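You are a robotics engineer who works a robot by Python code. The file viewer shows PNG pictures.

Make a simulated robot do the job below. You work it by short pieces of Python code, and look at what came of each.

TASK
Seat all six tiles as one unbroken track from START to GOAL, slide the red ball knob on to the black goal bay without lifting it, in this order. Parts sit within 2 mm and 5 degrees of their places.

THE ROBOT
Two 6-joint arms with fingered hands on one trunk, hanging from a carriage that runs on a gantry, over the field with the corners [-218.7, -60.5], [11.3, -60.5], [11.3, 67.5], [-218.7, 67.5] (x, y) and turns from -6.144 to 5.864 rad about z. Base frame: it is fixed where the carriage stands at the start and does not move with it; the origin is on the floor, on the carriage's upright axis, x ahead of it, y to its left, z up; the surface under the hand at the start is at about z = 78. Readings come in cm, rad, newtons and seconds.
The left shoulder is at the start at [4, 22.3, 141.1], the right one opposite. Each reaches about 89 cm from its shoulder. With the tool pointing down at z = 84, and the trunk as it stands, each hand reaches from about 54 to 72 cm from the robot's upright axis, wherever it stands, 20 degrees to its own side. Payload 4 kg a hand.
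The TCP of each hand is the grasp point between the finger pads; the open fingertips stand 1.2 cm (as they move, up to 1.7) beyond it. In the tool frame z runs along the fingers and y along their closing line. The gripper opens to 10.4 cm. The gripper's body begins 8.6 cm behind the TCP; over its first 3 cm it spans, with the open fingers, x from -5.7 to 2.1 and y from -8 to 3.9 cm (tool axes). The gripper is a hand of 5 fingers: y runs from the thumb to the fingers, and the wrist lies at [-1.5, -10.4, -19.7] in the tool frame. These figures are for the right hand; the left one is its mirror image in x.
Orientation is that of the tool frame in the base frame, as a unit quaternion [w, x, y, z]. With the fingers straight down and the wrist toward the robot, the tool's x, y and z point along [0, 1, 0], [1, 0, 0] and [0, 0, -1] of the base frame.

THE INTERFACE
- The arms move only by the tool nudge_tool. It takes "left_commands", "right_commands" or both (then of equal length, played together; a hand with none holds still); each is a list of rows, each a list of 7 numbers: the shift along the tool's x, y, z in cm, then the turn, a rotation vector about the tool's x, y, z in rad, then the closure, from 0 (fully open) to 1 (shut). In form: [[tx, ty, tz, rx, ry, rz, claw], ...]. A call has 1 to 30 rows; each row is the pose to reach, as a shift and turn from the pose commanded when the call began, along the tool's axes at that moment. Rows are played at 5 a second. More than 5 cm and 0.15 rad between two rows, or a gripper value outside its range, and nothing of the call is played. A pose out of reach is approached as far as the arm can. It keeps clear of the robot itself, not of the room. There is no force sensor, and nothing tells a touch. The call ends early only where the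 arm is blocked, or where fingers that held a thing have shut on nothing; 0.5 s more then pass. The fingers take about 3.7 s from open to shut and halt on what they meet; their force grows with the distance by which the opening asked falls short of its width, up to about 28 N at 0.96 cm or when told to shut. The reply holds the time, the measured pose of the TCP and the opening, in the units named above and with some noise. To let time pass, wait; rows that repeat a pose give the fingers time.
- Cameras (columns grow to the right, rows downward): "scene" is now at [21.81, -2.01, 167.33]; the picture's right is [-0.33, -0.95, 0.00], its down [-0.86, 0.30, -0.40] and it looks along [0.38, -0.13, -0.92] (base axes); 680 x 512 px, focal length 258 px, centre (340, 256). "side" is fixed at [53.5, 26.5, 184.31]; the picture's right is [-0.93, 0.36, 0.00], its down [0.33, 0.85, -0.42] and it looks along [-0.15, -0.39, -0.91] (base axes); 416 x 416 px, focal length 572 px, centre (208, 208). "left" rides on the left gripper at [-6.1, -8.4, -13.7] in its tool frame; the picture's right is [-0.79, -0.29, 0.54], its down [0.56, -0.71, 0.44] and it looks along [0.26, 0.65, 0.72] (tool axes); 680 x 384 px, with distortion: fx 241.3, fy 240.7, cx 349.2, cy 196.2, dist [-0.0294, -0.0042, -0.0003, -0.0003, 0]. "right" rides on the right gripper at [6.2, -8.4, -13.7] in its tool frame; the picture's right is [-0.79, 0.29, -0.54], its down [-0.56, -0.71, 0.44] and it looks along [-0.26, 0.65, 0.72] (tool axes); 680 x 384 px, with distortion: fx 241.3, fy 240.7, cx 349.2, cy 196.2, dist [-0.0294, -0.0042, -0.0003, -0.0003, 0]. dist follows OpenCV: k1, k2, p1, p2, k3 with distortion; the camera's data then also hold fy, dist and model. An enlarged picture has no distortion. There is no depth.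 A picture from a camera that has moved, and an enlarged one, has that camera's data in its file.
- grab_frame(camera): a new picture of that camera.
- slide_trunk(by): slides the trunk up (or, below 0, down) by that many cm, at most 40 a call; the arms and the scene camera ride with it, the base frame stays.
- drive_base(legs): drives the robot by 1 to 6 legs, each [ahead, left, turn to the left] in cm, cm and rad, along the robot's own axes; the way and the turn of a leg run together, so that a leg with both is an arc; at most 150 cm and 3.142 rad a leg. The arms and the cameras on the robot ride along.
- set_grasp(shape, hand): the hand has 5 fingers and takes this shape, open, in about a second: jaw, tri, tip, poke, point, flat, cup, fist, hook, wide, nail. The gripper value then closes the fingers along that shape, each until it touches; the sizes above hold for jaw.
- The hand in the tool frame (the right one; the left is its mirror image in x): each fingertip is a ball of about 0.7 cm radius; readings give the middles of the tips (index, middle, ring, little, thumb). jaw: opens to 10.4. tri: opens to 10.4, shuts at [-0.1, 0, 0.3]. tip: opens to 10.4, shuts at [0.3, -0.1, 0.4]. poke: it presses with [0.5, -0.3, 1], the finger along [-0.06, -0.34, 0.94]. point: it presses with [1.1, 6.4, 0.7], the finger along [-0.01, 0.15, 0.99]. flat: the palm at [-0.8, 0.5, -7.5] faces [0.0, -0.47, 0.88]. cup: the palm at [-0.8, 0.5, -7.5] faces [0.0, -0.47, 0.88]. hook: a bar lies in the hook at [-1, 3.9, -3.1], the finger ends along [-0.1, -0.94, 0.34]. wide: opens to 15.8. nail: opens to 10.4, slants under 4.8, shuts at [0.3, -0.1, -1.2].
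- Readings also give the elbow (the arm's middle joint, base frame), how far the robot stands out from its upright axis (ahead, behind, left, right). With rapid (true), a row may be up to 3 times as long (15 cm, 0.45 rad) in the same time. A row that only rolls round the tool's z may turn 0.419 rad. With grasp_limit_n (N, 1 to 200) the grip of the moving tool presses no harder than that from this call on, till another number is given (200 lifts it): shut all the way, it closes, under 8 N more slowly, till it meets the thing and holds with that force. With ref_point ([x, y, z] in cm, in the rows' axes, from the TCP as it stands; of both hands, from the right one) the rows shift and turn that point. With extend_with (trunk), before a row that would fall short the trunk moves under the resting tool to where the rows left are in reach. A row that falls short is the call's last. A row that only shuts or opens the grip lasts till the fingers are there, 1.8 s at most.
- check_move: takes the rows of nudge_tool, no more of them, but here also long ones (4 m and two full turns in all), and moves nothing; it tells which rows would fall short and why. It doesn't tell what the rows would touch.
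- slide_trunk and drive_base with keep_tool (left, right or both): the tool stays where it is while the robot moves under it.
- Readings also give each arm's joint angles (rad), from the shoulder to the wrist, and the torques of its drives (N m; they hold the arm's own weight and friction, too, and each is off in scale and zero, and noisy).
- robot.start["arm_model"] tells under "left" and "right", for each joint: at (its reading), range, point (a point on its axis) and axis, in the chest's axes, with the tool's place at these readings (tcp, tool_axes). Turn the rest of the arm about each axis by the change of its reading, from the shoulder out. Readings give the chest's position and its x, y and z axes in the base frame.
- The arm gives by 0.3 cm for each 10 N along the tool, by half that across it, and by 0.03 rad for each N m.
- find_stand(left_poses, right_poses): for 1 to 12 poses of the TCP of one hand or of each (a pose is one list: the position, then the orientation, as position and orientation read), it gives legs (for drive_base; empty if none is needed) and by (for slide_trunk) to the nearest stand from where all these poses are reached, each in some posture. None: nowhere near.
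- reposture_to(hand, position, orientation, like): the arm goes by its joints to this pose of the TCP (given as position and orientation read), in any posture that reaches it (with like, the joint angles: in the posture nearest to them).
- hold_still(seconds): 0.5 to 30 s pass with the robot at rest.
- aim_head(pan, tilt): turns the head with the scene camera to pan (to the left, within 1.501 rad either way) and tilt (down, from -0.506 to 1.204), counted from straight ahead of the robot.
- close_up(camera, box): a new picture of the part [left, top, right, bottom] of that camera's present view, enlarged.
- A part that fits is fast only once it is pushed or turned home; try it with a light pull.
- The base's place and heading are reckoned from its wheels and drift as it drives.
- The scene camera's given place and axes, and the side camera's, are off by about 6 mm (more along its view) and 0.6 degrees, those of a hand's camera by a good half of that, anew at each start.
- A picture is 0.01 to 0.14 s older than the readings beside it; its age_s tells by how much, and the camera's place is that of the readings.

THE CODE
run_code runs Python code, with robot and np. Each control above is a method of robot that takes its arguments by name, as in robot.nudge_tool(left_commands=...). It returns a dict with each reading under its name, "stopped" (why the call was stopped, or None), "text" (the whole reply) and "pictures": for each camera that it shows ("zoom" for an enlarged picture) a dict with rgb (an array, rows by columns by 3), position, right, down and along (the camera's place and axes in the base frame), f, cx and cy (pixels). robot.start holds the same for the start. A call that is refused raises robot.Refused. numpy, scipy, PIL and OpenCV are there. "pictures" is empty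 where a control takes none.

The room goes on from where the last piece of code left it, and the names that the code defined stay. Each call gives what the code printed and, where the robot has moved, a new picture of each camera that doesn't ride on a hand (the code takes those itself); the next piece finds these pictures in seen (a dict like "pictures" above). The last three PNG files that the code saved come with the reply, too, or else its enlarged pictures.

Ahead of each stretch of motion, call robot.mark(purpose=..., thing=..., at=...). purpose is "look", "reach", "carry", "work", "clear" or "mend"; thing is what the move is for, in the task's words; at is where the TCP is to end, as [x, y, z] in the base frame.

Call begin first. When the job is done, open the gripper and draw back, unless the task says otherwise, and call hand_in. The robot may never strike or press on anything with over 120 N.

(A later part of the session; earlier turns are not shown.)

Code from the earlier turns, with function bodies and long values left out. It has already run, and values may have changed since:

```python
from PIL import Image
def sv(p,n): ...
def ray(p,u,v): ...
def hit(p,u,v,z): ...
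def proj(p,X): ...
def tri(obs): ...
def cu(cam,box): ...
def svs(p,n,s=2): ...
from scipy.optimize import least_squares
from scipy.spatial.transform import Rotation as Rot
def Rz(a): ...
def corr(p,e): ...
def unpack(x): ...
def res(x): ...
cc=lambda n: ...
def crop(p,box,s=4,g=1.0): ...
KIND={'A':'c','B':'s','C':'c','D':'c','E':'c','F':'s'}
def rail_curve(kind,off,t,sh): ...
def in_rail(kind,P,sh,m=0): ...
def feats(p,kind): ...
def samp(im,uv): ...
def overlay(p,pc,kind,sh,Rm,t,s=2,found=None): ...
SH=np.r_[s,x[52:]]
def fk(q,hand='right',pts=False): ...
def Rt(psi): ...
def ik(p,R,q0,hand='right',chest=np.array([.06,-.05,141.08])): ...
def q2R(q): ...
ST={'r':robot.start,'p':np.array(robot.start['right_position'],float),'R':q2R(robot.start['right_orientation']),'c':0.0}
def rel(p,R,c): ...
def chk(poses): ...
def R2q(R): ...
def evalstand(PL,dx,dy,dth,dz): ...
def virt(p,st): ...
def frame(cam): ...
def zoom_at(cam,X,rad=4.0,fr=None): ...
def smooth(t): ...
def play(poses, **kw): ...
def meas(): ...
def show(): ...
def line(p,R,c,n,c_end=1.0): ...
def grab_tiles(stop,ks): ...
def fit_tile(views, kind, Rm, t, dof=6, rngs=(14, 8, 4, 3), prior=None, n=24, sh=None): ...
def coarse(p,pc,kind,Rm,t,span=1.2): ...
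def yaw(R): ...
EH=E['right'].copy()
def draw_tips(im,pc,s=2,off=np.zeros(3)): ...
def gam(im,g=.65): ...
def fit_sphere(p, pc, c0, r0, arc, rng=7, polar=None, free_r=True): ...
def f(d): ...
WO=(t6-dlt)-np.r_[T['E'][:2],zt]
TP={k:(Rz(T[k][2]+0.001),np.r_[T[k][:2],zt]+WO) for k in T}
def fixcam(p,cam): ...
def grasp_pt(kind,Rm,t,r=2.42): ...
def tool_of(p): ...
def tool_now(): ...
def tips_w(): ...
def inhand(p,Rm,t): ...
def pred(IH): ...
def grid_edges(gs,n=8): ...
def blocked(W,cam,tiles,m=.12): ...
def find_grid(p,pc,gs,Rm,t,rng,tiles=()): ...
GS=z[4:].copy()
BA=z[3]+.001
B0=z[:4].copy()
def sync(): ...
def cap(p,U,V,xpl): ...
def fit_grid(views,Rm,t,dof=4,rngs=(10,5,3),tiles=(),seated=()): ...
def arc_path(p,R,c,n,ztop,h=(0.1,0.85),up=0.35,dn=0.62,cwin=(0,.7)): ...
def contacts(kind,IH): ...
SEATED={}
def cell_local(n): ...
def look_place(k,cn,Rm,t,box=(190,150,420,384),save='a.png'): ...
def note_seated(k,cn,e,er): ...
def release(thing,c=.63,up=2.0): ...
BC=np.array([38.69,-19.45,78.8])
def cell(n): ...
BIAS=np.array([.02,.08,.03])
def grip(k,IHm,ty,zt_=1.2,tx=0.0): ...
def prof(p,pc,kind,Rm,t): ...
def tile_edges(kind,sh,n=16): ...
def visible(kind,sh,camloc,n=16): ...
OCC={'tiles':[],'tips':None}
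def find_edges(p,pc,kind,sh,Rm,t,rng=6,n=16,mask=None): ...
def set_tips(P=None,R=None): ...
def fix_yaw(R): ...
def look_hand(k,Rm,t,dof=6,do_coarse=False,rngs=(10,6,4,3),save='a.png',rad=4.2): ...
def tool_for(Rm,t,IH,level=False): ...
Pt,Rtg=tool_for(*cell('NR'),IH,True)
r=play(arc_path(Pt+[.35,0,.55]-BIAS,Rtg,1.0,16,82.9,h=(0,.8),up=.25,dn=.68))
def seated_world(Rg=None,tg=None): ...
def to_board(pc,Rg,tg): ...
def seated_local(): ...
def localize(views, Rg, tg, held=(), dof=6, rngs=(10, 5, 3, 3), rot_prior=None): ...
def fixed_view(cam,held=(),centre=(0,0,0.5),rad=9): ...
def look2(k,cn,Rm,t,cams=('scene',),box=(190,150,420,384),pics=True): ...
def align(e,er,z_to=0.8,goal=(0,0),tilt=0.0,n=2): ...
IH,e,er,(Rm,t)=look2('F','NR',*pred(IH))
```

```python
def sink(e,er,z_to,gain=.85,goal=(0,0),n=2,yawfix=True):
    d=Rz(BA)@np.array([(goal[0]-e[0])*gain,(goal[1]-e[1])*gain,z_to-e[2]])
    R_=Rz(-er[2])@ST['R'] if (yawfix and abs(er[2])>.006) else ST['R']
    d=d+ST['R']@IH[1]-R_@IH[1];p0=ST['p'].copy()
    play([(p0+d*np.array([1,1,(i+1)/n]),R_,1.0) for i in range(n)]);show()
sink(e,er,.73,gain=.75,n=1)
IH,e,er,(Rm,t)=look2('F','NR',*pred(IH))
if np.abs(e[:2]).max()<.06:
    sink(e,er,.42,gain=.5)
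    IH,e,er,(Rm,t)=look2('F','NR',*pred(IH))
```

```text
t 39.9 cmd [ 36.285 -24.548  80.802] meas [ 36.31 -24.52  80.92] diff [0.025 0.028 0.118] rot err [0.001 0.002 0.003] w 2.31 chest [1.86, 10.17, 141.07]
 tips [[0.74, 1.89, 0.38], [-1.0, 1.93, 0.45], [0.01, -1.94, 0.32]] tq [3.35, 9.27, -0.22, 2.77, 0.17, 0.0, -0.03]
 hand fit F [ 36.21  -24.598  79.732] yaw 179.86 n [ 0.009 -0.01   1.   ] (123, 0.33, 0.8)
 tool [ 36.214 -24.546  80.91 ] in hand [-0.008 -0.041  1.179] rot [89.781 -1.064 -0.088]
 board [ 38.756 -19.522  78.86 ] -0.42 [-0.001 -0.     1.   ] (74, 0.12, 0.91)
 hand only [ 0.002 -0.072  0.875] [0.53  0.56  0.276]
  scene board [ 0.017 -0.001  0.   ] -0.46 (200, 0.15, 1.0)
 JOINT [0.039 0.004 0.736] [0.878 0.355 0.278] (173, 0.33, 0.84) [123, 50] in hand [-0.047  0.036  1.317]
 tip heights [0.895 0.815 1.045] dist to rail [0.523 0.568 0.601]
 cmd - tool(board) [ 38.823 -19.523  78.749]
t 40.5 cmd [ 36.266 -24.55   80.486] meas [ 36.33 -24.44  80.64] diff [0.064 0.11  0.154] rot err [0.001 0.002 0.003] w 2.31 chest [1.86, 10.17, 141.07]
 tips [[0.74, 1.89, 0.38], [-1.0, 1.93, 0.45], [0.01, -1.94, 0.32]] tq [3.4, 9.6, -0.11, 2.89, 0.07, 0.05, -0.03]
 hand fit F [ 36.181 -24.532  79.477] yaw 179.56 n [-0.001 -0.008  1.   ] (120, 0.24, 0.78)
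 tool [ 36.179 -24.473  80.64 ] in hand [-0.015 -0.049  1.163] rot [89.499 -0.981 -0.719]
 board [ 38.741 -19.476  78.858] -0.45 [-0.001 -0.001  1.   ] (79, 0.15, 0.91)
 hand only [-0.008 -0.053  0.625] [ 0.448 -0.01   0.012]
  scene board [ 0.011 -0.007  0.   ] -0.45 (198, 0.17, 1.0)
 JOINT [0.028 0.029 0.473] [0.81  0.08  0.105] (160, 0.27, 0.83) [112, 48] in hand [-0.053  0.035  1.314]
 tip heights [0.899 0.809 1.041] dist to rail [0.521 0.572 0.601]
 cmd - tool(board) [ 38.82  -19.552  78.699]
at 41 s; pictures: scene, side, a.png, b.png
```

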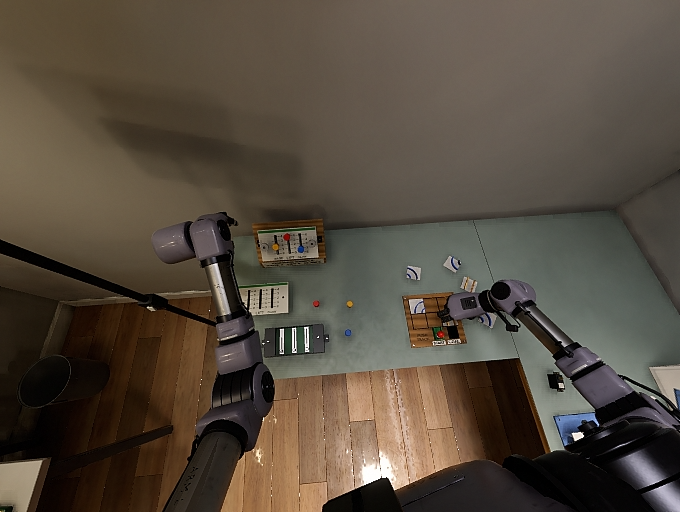

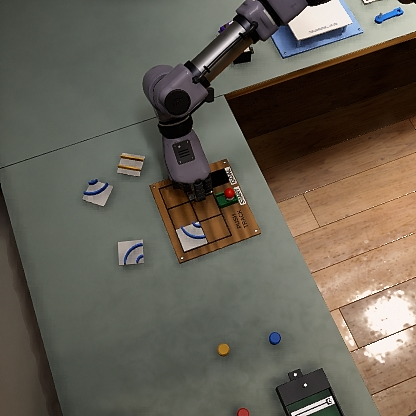

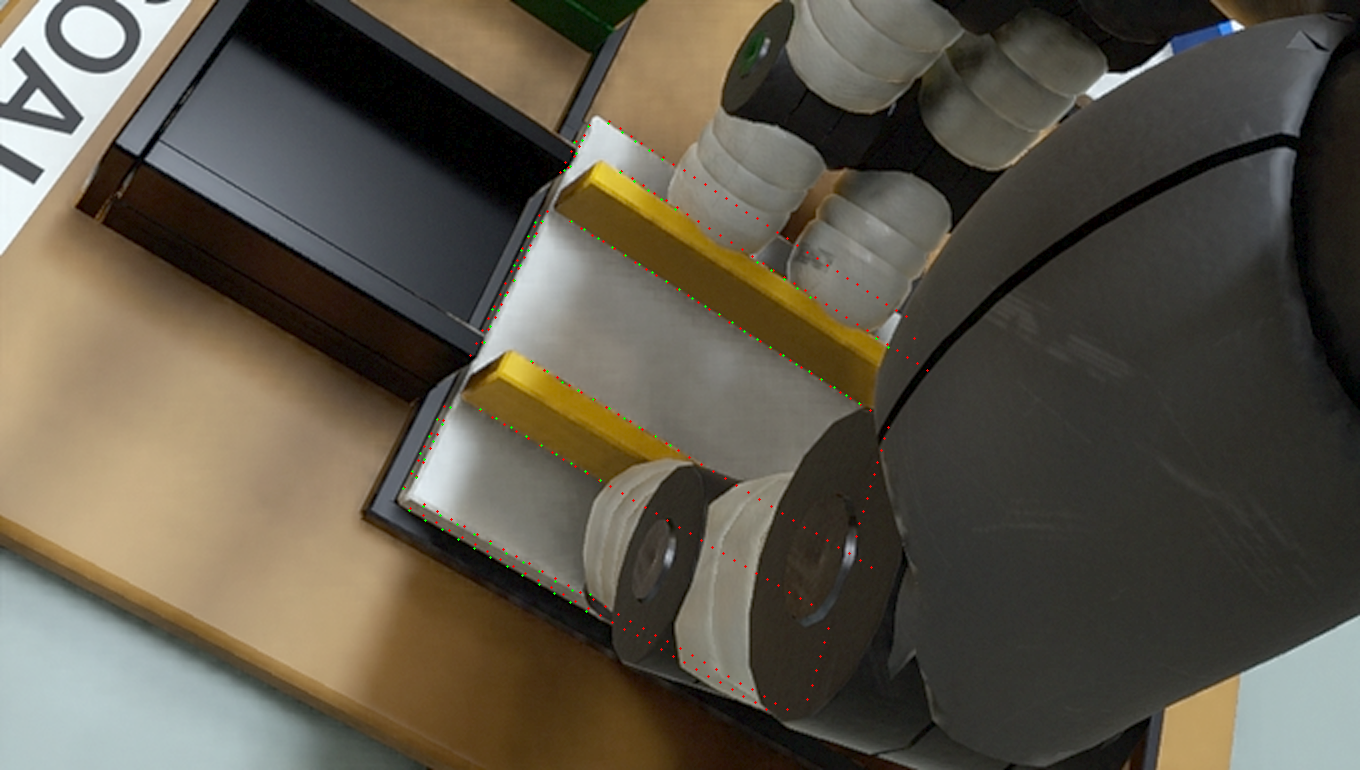

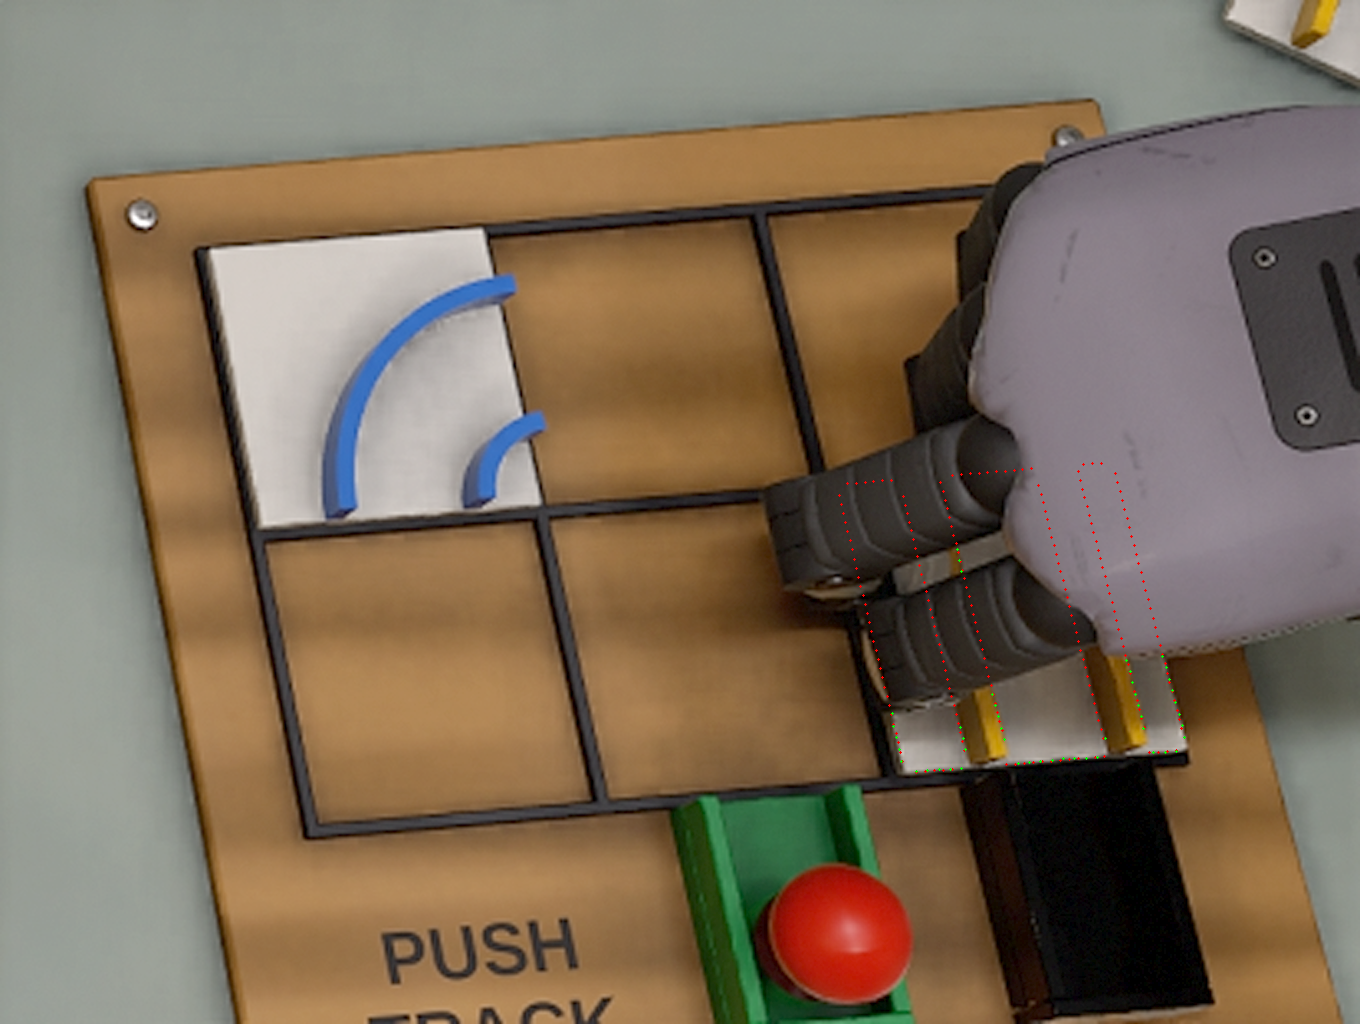

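```python
def press(thing,d=.18):
    p0=ST['p'].copy();robot.mark(purpose='work',thing=thing,at=[float(v) for v in p0-[0,0,d]])
    play([(p0-[0,0,d],ST['R'],1.0)]);show()
press('first straight tile')
IH,e,er,(Rm,t)=look2('F','NR',*pred(IH),pics=False)
if e[2]<.52:
    release('first straight tile')
    _,e,er,_=look2('F','NR',Rm,t,cams=('scene',)); note_seated('F','NR',e,er*[0,0,1])
```

```text
t 40.9 cmd [ 36.266 -24.55   80.306] meas [ 36.19 -24.49  80.54] diff [-0.076  0.06   0.234] rot err [0.001 0.002 0.003] w 2.33 chest [1.86, 10.16, 141.07]
 tips [[0.74, 1.89, 0.38], [-1.0, 1.93, 0.45], [-0.03, -1.85, 0.38]] tq [3.04, 8.77, -0.11, 2.2, -0.18, 0.2, -0.12]
 hand fit F [ 36.284 -24.582  79.502] yaw 179.34 n [-0.008  0.001  1.   ] (122, 0.27, 0.72)
 tool [ 36.282 -24.511  80.613] in hand [-0.017 -0.061  1.112] rot [89.265 -0.459 -1.225]
 board [ 38.826 -19.503  78.907] -0.45 [ 0.001 -0.     1.   ] (79, 0.13, 0.91)
 hand only [ 0.01  -0.077  0.593] [-0.074 -0.535 -0.212]
  scene board [ 0.013 -0.001  0.   ] -0.45 (197, 0.17, 0.99)
 JOINT [0.039 0.004 0.442] [ 0.352 -0.104  0.003] (160, 0.3, 0.84) [113, 47] in hand [-0.049  0.022  1.261]
 tip heights [0.863 0.768 0.911] dist to rail [0.525 0.579 0.508]
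 cmd - tool(board) [ 38.805 -19.539  78.602]
t 43.3 cmd [ 36.266 -24.55   82.306] meas [ 36.22 -24.56  82.31] diff [-0.046 -0.01   0.004] rot err [0.001 0.002 0.003] w 3.86 chest [1.85, 10.17, 141.07]
 tips [[0.79, 2.58, 0.36], [-1.04, 2.62, 0.35], [-0.01, -2.77, 0.3]] tq [2.78, 10.04, -0.05, 2.63, 0.2, 0.07, -0.07]
 hand fit F [ 36.315 -24.427  79.269] yaw 179.67 n [0.    0.003 1.   ] (172, 0.5, 0.87)
 tool [ 36.326 -24.434  82.36 ] in hand [-0.02   0.032  3.09 ] rot [89.51  -0.266 -0.574]
 board [ 38.836 -19.392  78.797] -0.37 [-0.002 -0.001  1.   ] (101, 0.19, 0.9)
 hand only [ 0.024 -0.028  0.482] [-0.249  0.128  0.04 ]
  scene board [ 0.012 -0.011  0.   ] -0.46 (198, 0.16, 0.99)
 JOINT [ 0.039 -0.003  0.432] [-0.029 -0.091 -0.046] (228, 0.39, 0.87) [170, 58] in hand [-0.036  0.058  3.14 ]
 tip heights [2.77  2.754 2.864] dist to rail [1.188 1.246 1.453]
 cmd - tool(board) [ 38.77  -19.512  78.733]
at 43 s; pictures: scene, side, a.png, b.png
```

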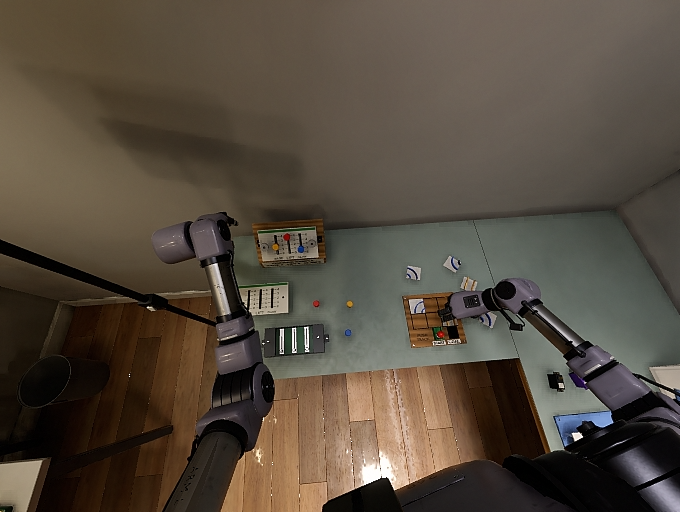

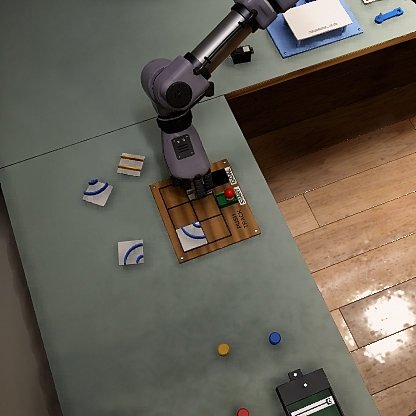

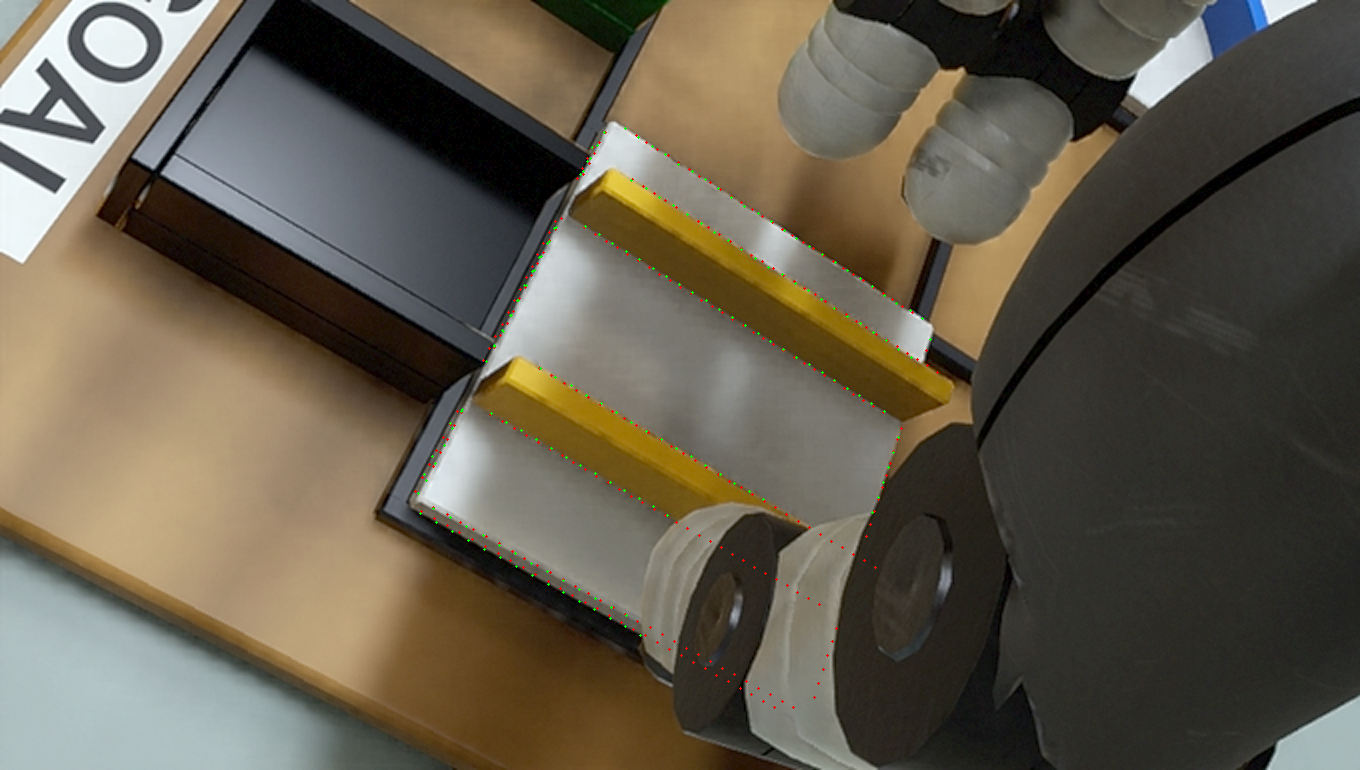

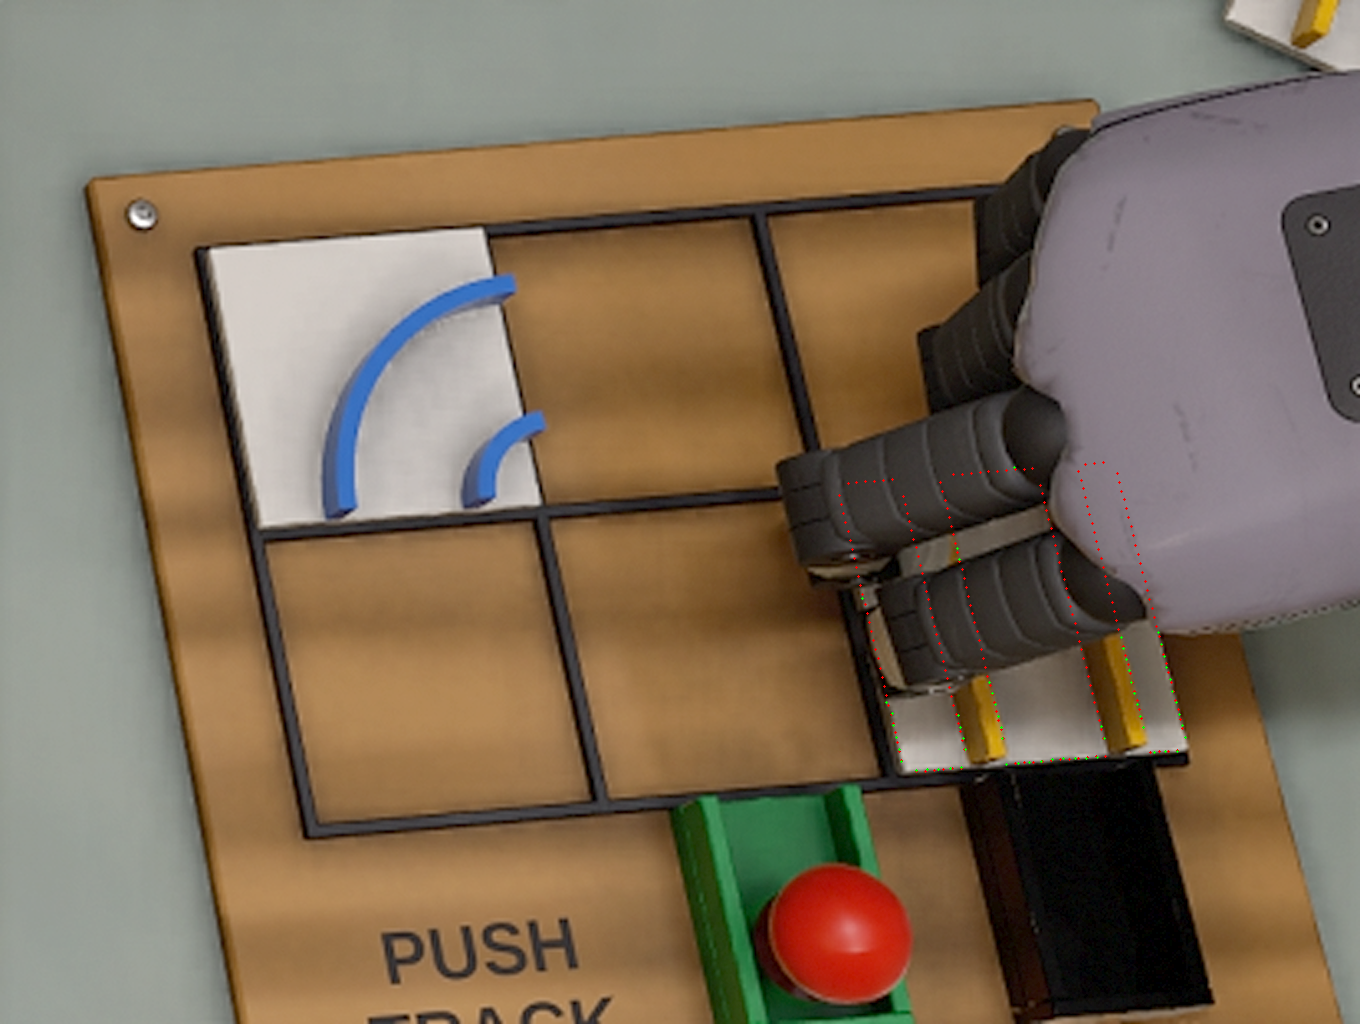

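```python
BC=np.array([38.74,-19.47,78.8])
g=TP['B'][1]+[0.03,0,1.5]
robot.mark(purpose='reach',thing='second straight tile',at=[float(v) for v in g-[0,0,.3]])
r=play(arc_path(g-BIAS*[0,.5,1],Rt(yaw(TP['B'][0])-90),0.62,13,82.7,h=(0,.78),dn=.58)); show()
OCC['tiles']=seated_world()
Rm,t,p,M=look_hand('B',*TP['B'],dof=4,do_coarse=True); IH=inhand(p,Rm,t);contacts('s',IH)
```

```text
t 46.3 cmd [ 47.221 -34.836  80.088] meas [ 47.2  -34.7   80.18] diff [-0.021  0.136  0.092] rot err [ 0.005  0.003 -0.004] w 3.86 chest [1.86, 10.17, 141.07]
 tips [[0.79, 2.58, 0.36], [-1.04, 2.62, 0.35], [-0.01, -2.77, 0.3]] tq [5.23, 12.98, 0.07, 2.42, 0.0, 0.28, 0.04]
 hand fit B [ 47.402 -34.746  78.676] yaw 147.47 n [0. 0. 1.] (117, 0.36, 0.93)
 tool [ 47.282 -34.857  80.173] in hand [-0.049  0.156  1.496] rot [90.049  0.038 -0.305]
 tip heights [1.142 1.143 1.194] dist to rail [1.074 1.112 1.577]
at 46 s; pictures: scene, side, a.png
```

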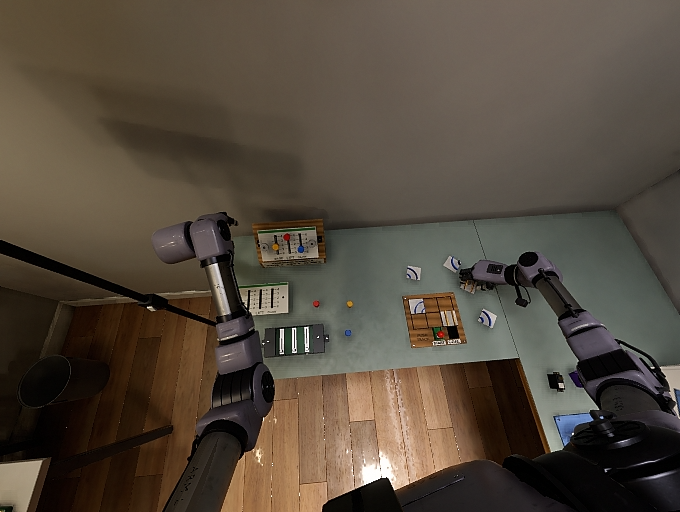

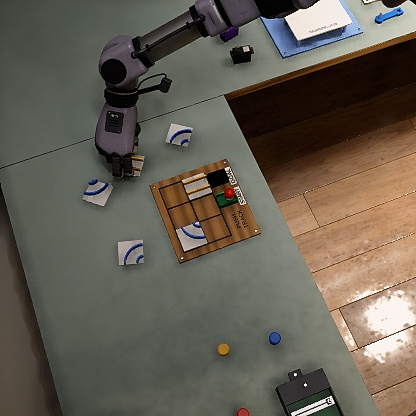

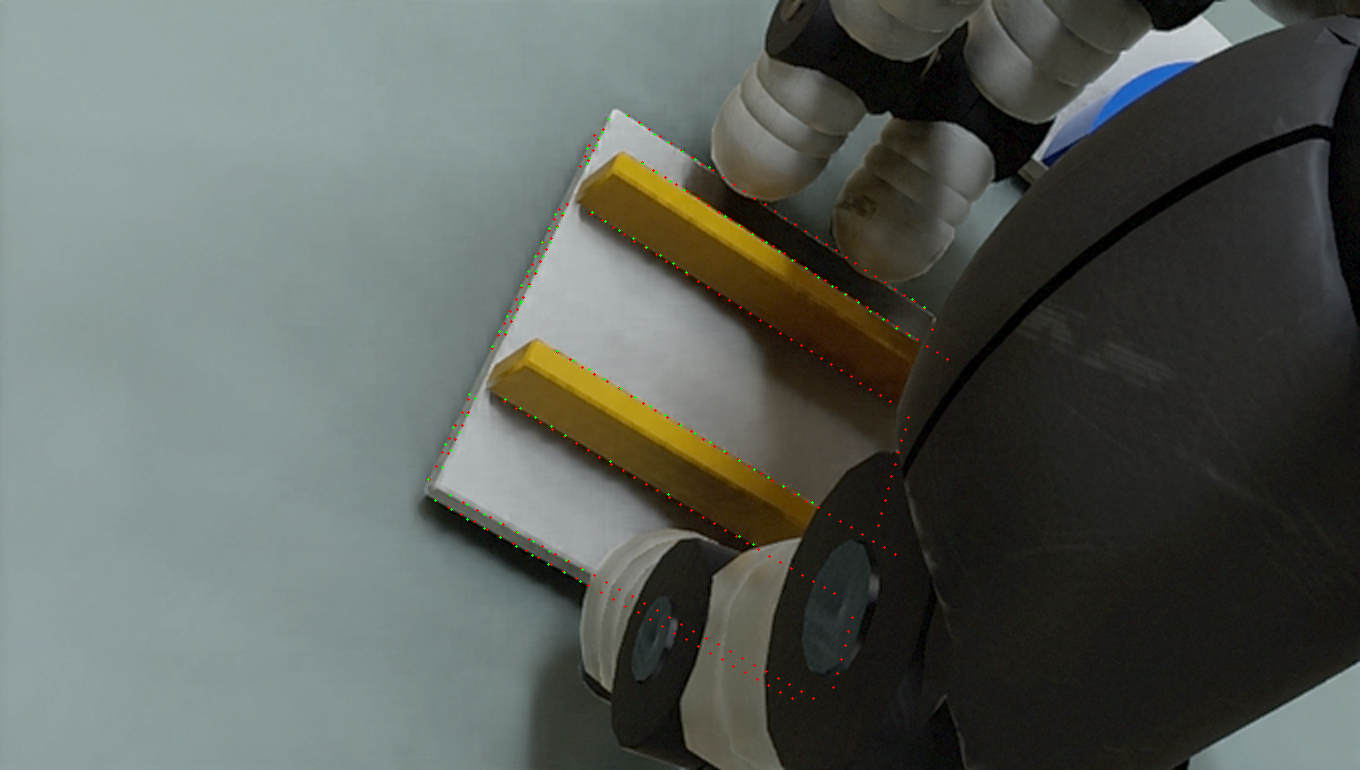

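```python
grip('B',IH,0.02,zt_=1.18,tx=-.05)
Rm,t,p,M=look_hand('B',Rm,t,dof=4); IH=inhand(p,Rm,t);contacts('s',IH)
if IH[1][2]<1.4:
    Pt,Rtg=tool_for(*cell('FM'),IH,True)
    robot.mark(purpose='carry',thing='second straight tile',at=[float(v) for v in Pt])
    r=play(line(ST['p']+[0,0,2.2],ST['R'],1.0,4),grasp_limit_n=3.5); show()
    Rm,t,p,M=look_hand('B',*pred(IH),save='b.png'); IH=inhand(p,Rm,t);contacts('s',IH)
```

```text
corr [ 0.073  0.115 -0.316]
t 47.9 cmd [ 47.294 -34.72   79.771] meas [ 47.23 -34.77  79.91] diff [-0.064 -0.05   0.139] rot err [ 0.003  0.003 -0.002] w 2.83 chest [1.86, 10.17, 141.07]
 tips [[0.66, 2.07, 0.28], [-1.02, 1.96, 0.26], [0.01, -1.88, 0.35]] tq [5.87, 12.25, -0.14, 2.47, 0.0, 0.18, 0.02]
 hand fit B [ 47.379 -34.692  78.692] yaw 146.99 n [0. 0. 1.] (92, 0.33, 0.95)
 tool [ 47.235 -34.63   79.845] in hand [-0.161  0.027  1.153] rot [89.618 -0.054 -0.247]
 tip heights [0.875 0.888 0.806] dist to rail [0.688 0.59  0.557]
t 49.2 cmd [ 47.294 -34.72   81.971] meas [ 47.3  -34.69  81.92] diff [ 0.006  0.03  -0.051] rot err [ 0.003  0.003 -0.004] w 2.71 chest [1.85, 10.18, 141.07]
 tips [[0.7, 2.03, 0.38], [-1.02, 1.96, 0.26], [0.01, -1.88, 0.35]] tq [5.66, 13.43, 0.0, 2.08, 0.16, 0.13, -0.06]
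 hand fit B [ 47.561 -34.704  80.802] yaw 146.5 n [ 0.008 -0.     1.   ] (88, 0.24, 0.91)
 tool [ 47.419 -34.633  81.999] in hand [-0.16   0.017  1.197] rot [89.133  0.187  0.256]
 tip heights [0.82  0.947 0.84 ] dist to rail [0.647 0.602 0.552]
at 49 s; pictures: scene, side, a.png, b.png
```

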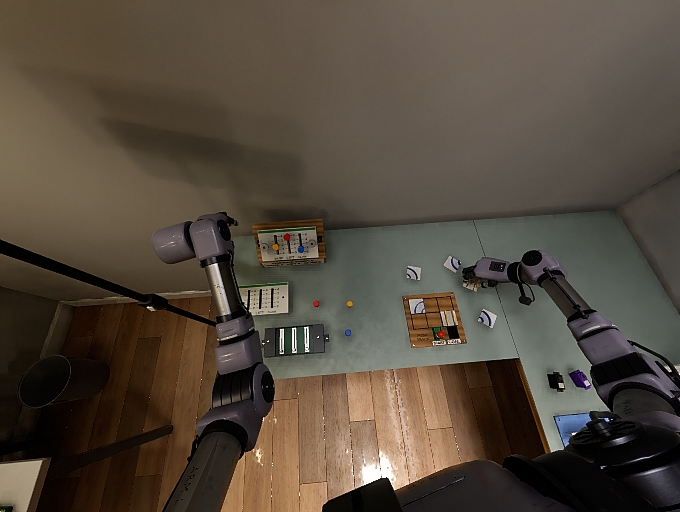

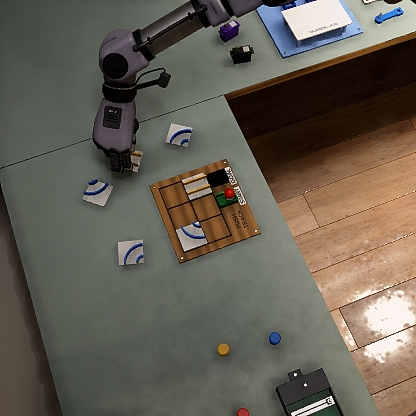

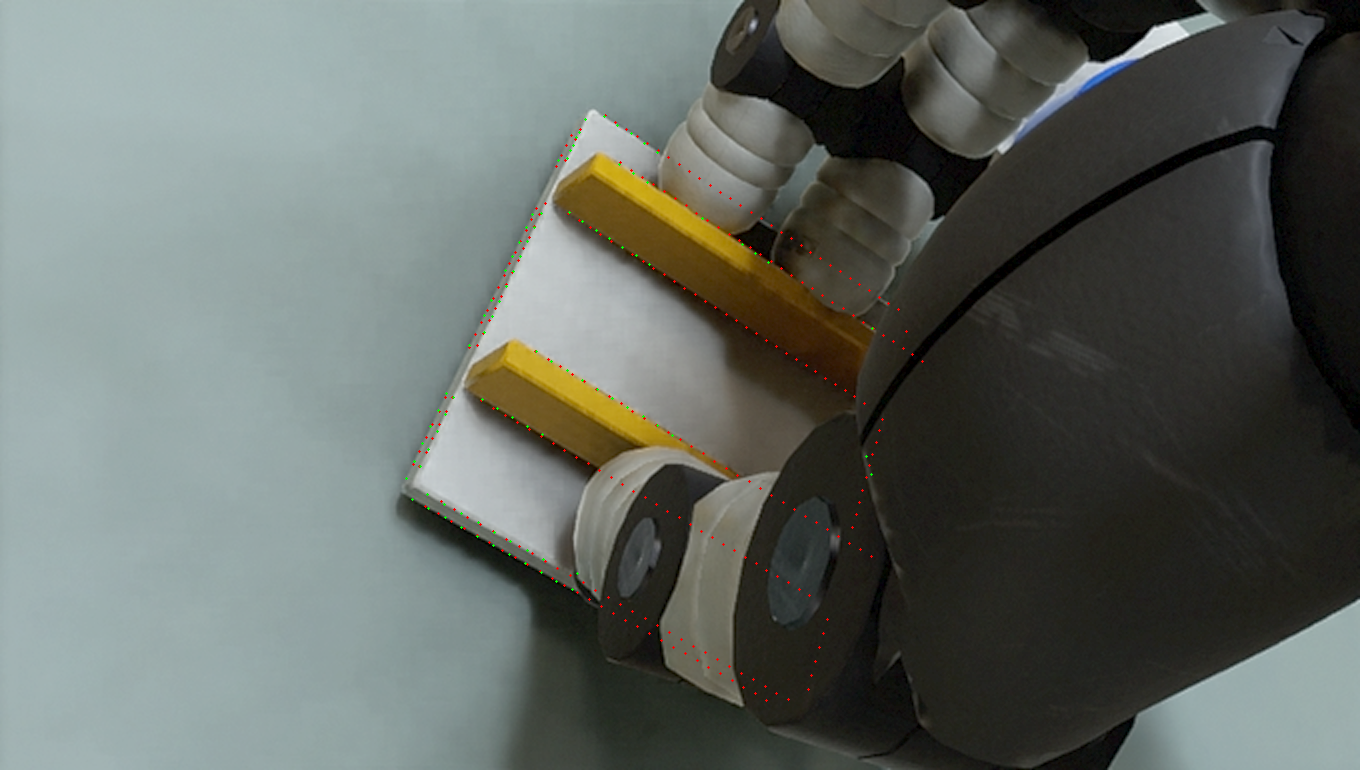

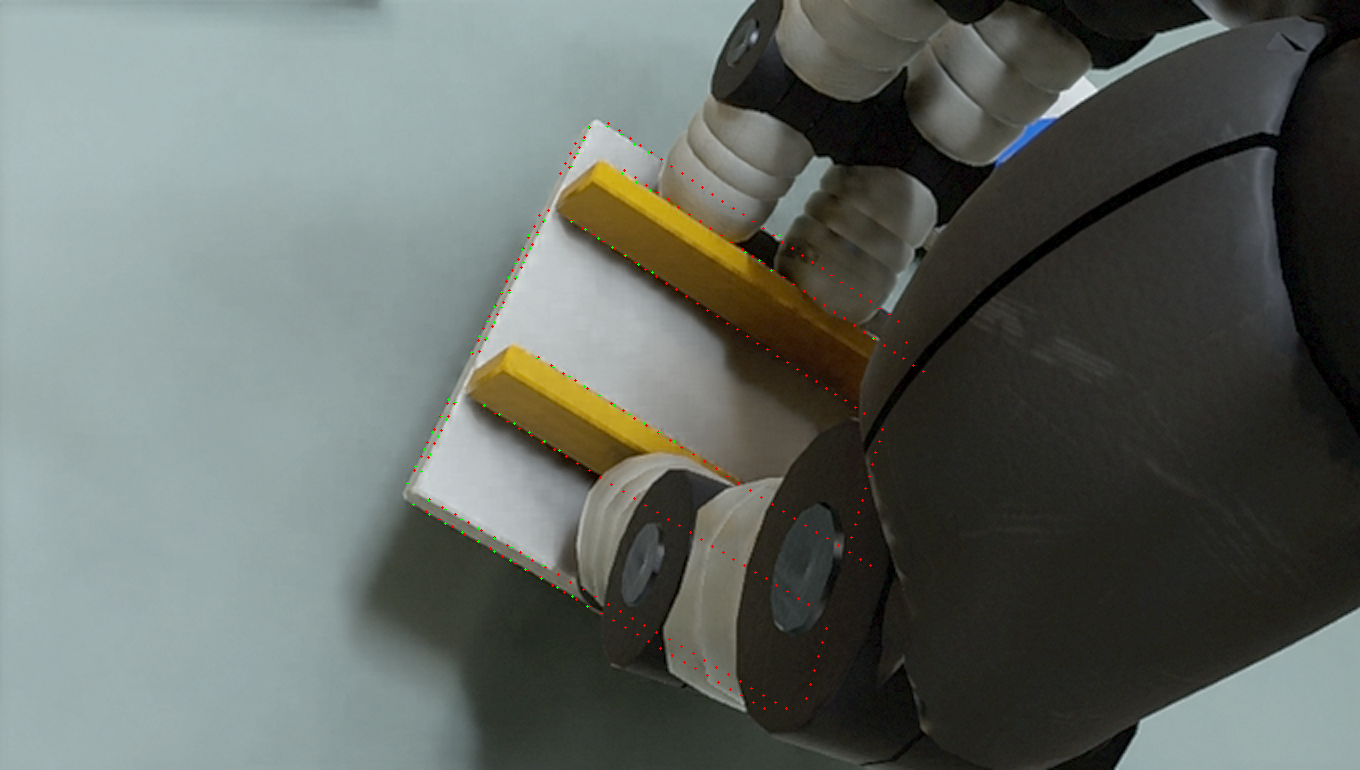

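```python
Pt,Rtg=tool_for(*cell('FM'),IH,True);print(Pt)
r=play(arc_path(Pt+[0,-.32,.62]-BIAS,Rtg,1.0,16,82.6,h=(0,.78),up=.25,dn=.68)); show()
if not r['stopped']:
    IH,e,er,(Rm,t)=look2('B','FM',*pred(IH),cams=('scene','side'))
```

```text
[ 41.232 -19.327  80.447]
t 52.7 cmd [ 41.212 -19.727  81.037] meas [ 41.31 -19.72  81.13] diff [0.098 0.007 0.093] rot err [-0.004  0.004  0.004] w 2.71 chest [1.86, 10.17, 141.07]
 tips [[0.7, 2.03, 0.38], [-1.02, 1.96, 0.26], [0.01, -1.88, 0.35]] tq [1.35, 4.05, -0.03, 4.66, -1.01, 0.81, -0.02]
 hand fit B [ 41.432 -19.971  79.699] yaw 90.32 n [-0.018  0.01   1.   ] (106, 0.25, 0.83)
 tool [ 41.236 -19.737  81.164] in hand [-0.233  0.194  1.465] rot [89.533 -1.107 -0.467]
 board [ 38.792 -19.438  78.874] -0.41 [ 0.003 -0.004  1.   ] (316, 0.19, 0.93)
 hand only [ 0.13  -0.511  0.835] [-0.815 -1.224  0.729]
  scene board [0.02  0.004 0.   ] -0.4 (163, 0.19, 0.98)
  side board [0.015 0.011 0.   ] -0.34 (168, 0.25, 0.93)
 JOINT [-0.022 -0.465  1.092] [-1.613 -0.218  0.22 ] (278, 0.35, 0.83) [106, 87, 85] in hand [-0.186  0.044  1.208]
 tip heights [0.844 0.927 0.865] dist to rail [0.622 0.582 0.575]
 cmd - tool(board) [ 38.775 -19.438  78.739]
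at 53 s; pictures: scene, side, a.png, b.png, c.png
```

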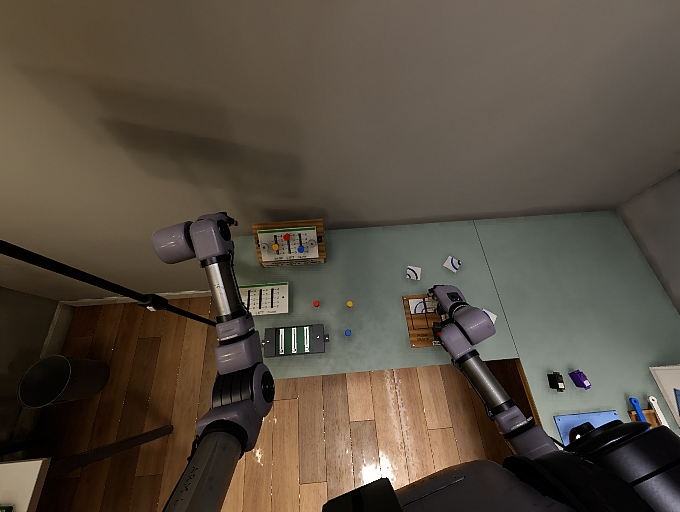

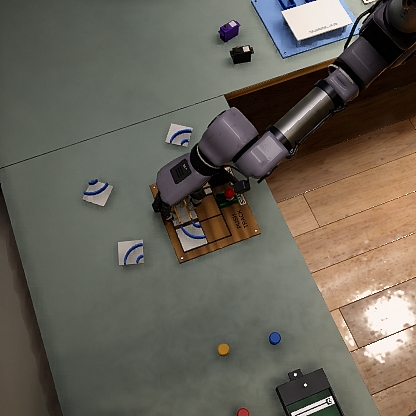

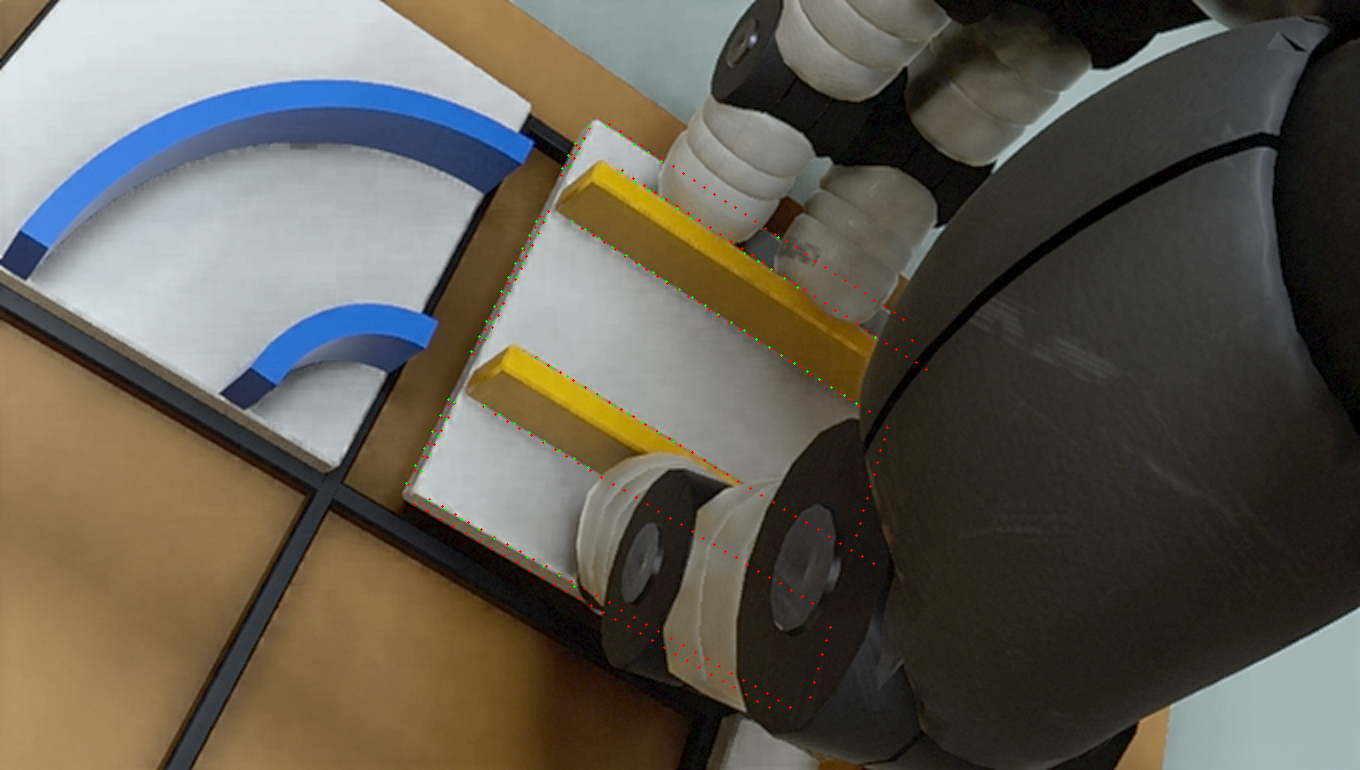

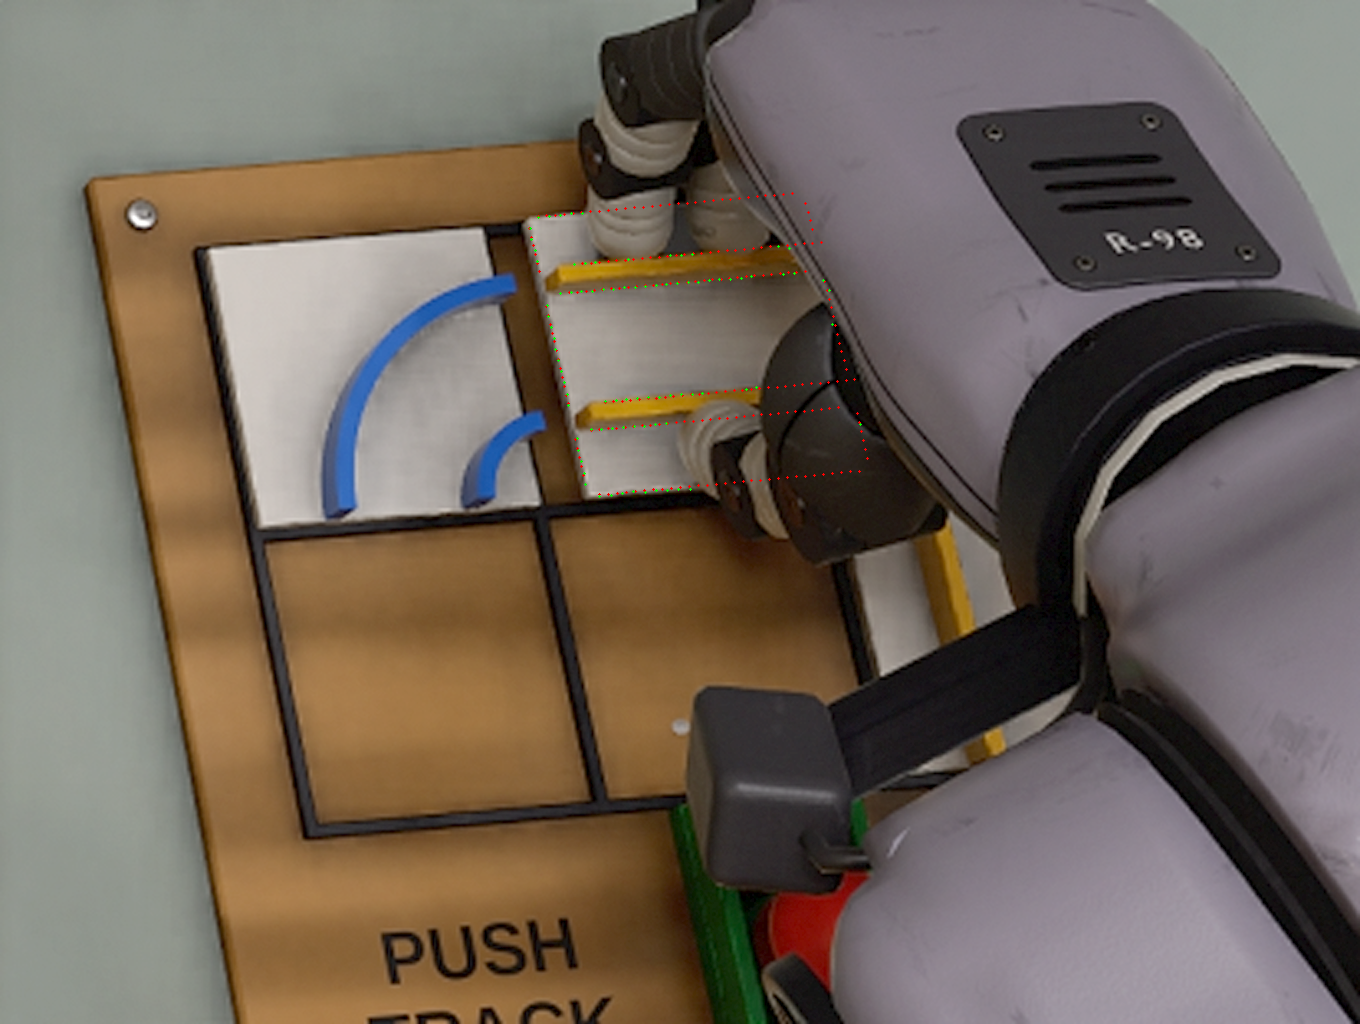

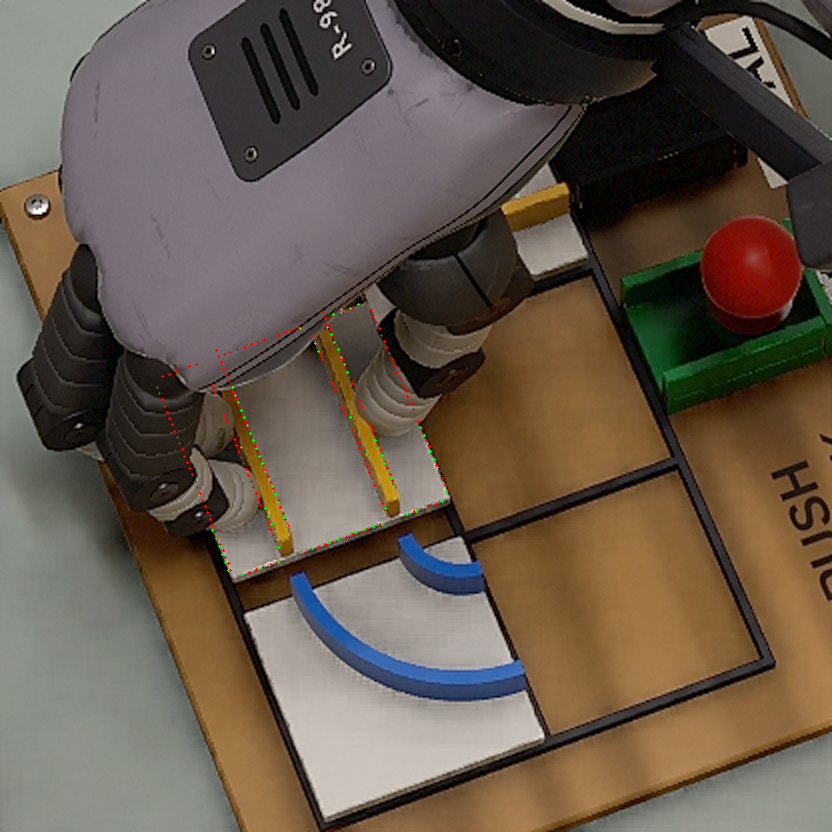

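```python
import io,contextlib
def quiet(f,*a,**k):
    b=io.StringIO()
    with contextlib.redirect_stdout(b): r=f(*a,**k)
    print('\n'.join(l for l in b.getvalue().split('\n') if any(w in l for w in ('JOINT','hand only','cmd - tool','heights'))))
    return r
def seat(k,cn,e,er,cams,goal=(0,0),tol=.05,levels=(.86,.76,.72)):
    global IH
    for i,z_ in enumerate(levels):
        if i>0 and np.abs(e[:2]-goal).max()<tol and abs(er[2])<.015: break
        sink(e,er,z_,gain=.95 if i==0 else .75,goal=goal,n=2 if i==0 else 1)
        IH,e,er,pose=quiet(look2,k,cn,*pred(IH),cams=cams)
    if np.abs(e[:2]-goal).max()<tol+.01:
        sink(e,er,.40,gain=.5,goal=goal,yawfix=False)
        IH,e,er,pose=quiet(look2,k,cn,*pred(IH),cams=cams)
    return e,er,pose
e,er,(Rm,t)=seat('B','FM',e,er,('scene','side'),goal=(0,0.01))
```

```text
t 53.6 cmd [ 41.237 -19.276  80.805] meas [ 41.25 -19.2   80.74] diff [ 0.013  0.076 -0.065] rot err [-0.004  0.004  0.004] w 2.39 chest [1.85, 10.18, 141.07]
 tips [[0.69, 1.96, 0.33], [-0.99, 1.89, 0.39], [-0.1, -1.91, 0.28]] tq [0.71, 3.88, -0.11, 4.89, -1.01, 0.86, 0.0]
 hand only [ 0.065 -0.069  0.564] [ 1.419 -1.151  1.613]
 JOINT [-0.064 -0.036  0.786] [ 0.282 -0.35   1.   ] (267, 0.35, 0.89) [102, 82, 83] in hand [-0.188  0.025  1.266]
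 tip heights [0.918 0.877 0.994] dist to rail [0.586 0.522 0.581]
 cmd - tool(board) [ 38.82  -19.419  78.754]
t 54.1 cmd [ 41.288 -19.241  80.779] meas [ 41.36 -19.21  80.67] diff [ 0.072  0.031 -0.109] rot err [-0.004  0.001  0.004] w 2.38 chest [1.86, 10.18, 141.07]
 tips [[0.69, 1.96, 0.33], [-0.99, 1.89, 0.39], [-0.1, -1.91, 0.28]] tq [1.52, 3.81, -0.11, 4.74, -1.03, 0.68, 0.0]
 hand only [0.001 0.003 0.735] [ 0.858 -0.25   0.091]
 JOINT [ 0.037 -0.029  0.672] [ 0.223 -0.214 -0.092] (285, 0.34, 0.88) [105, 87, 93] in hand [-0.186  0.032  1.268]
 tip heights [0.928 0.882 0.99 ] dist to rail [0.576 0.512 0.591]
 cmd - tool(board) [ 38.775 -19.387  78.841]
t 54.8 cmd [ 41.27  -19.222  80.508] meas [ 41.14 -19.04  80.51] diff [-0.13   0.182  0.002] rot err [-0.004  0.001  0.004] w 2.38 chest [1.86, 10.17, 141.07]
 tips [[0.69, 1.96, 0.33], [-0.99, 1.89, 0.39], [-0.1, -1.91, 0.28]] tq [0.55, 3.82, -0.16, 4.6, -0.89, 0.77, -0.01]
 hand only [ 0.062 -0.002  0.261] [ 0.143 -1.193  0.12 ]
 JOINT [-0.064  0.045  0.475] [-0.723 -0.291 -0.174] (248, 0.26, 0.93) [90, 79, 79] in hand [-0.21   0.036  1.249]
 tip heights [0.919 0.847 0.975] dist to rail [0.572 0.512 0.593]
 cmd - tool(board) [ 38.86  -19.467  78.785]
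at 55 s; pictures: scene, side, a.png, b.png, c.png
```

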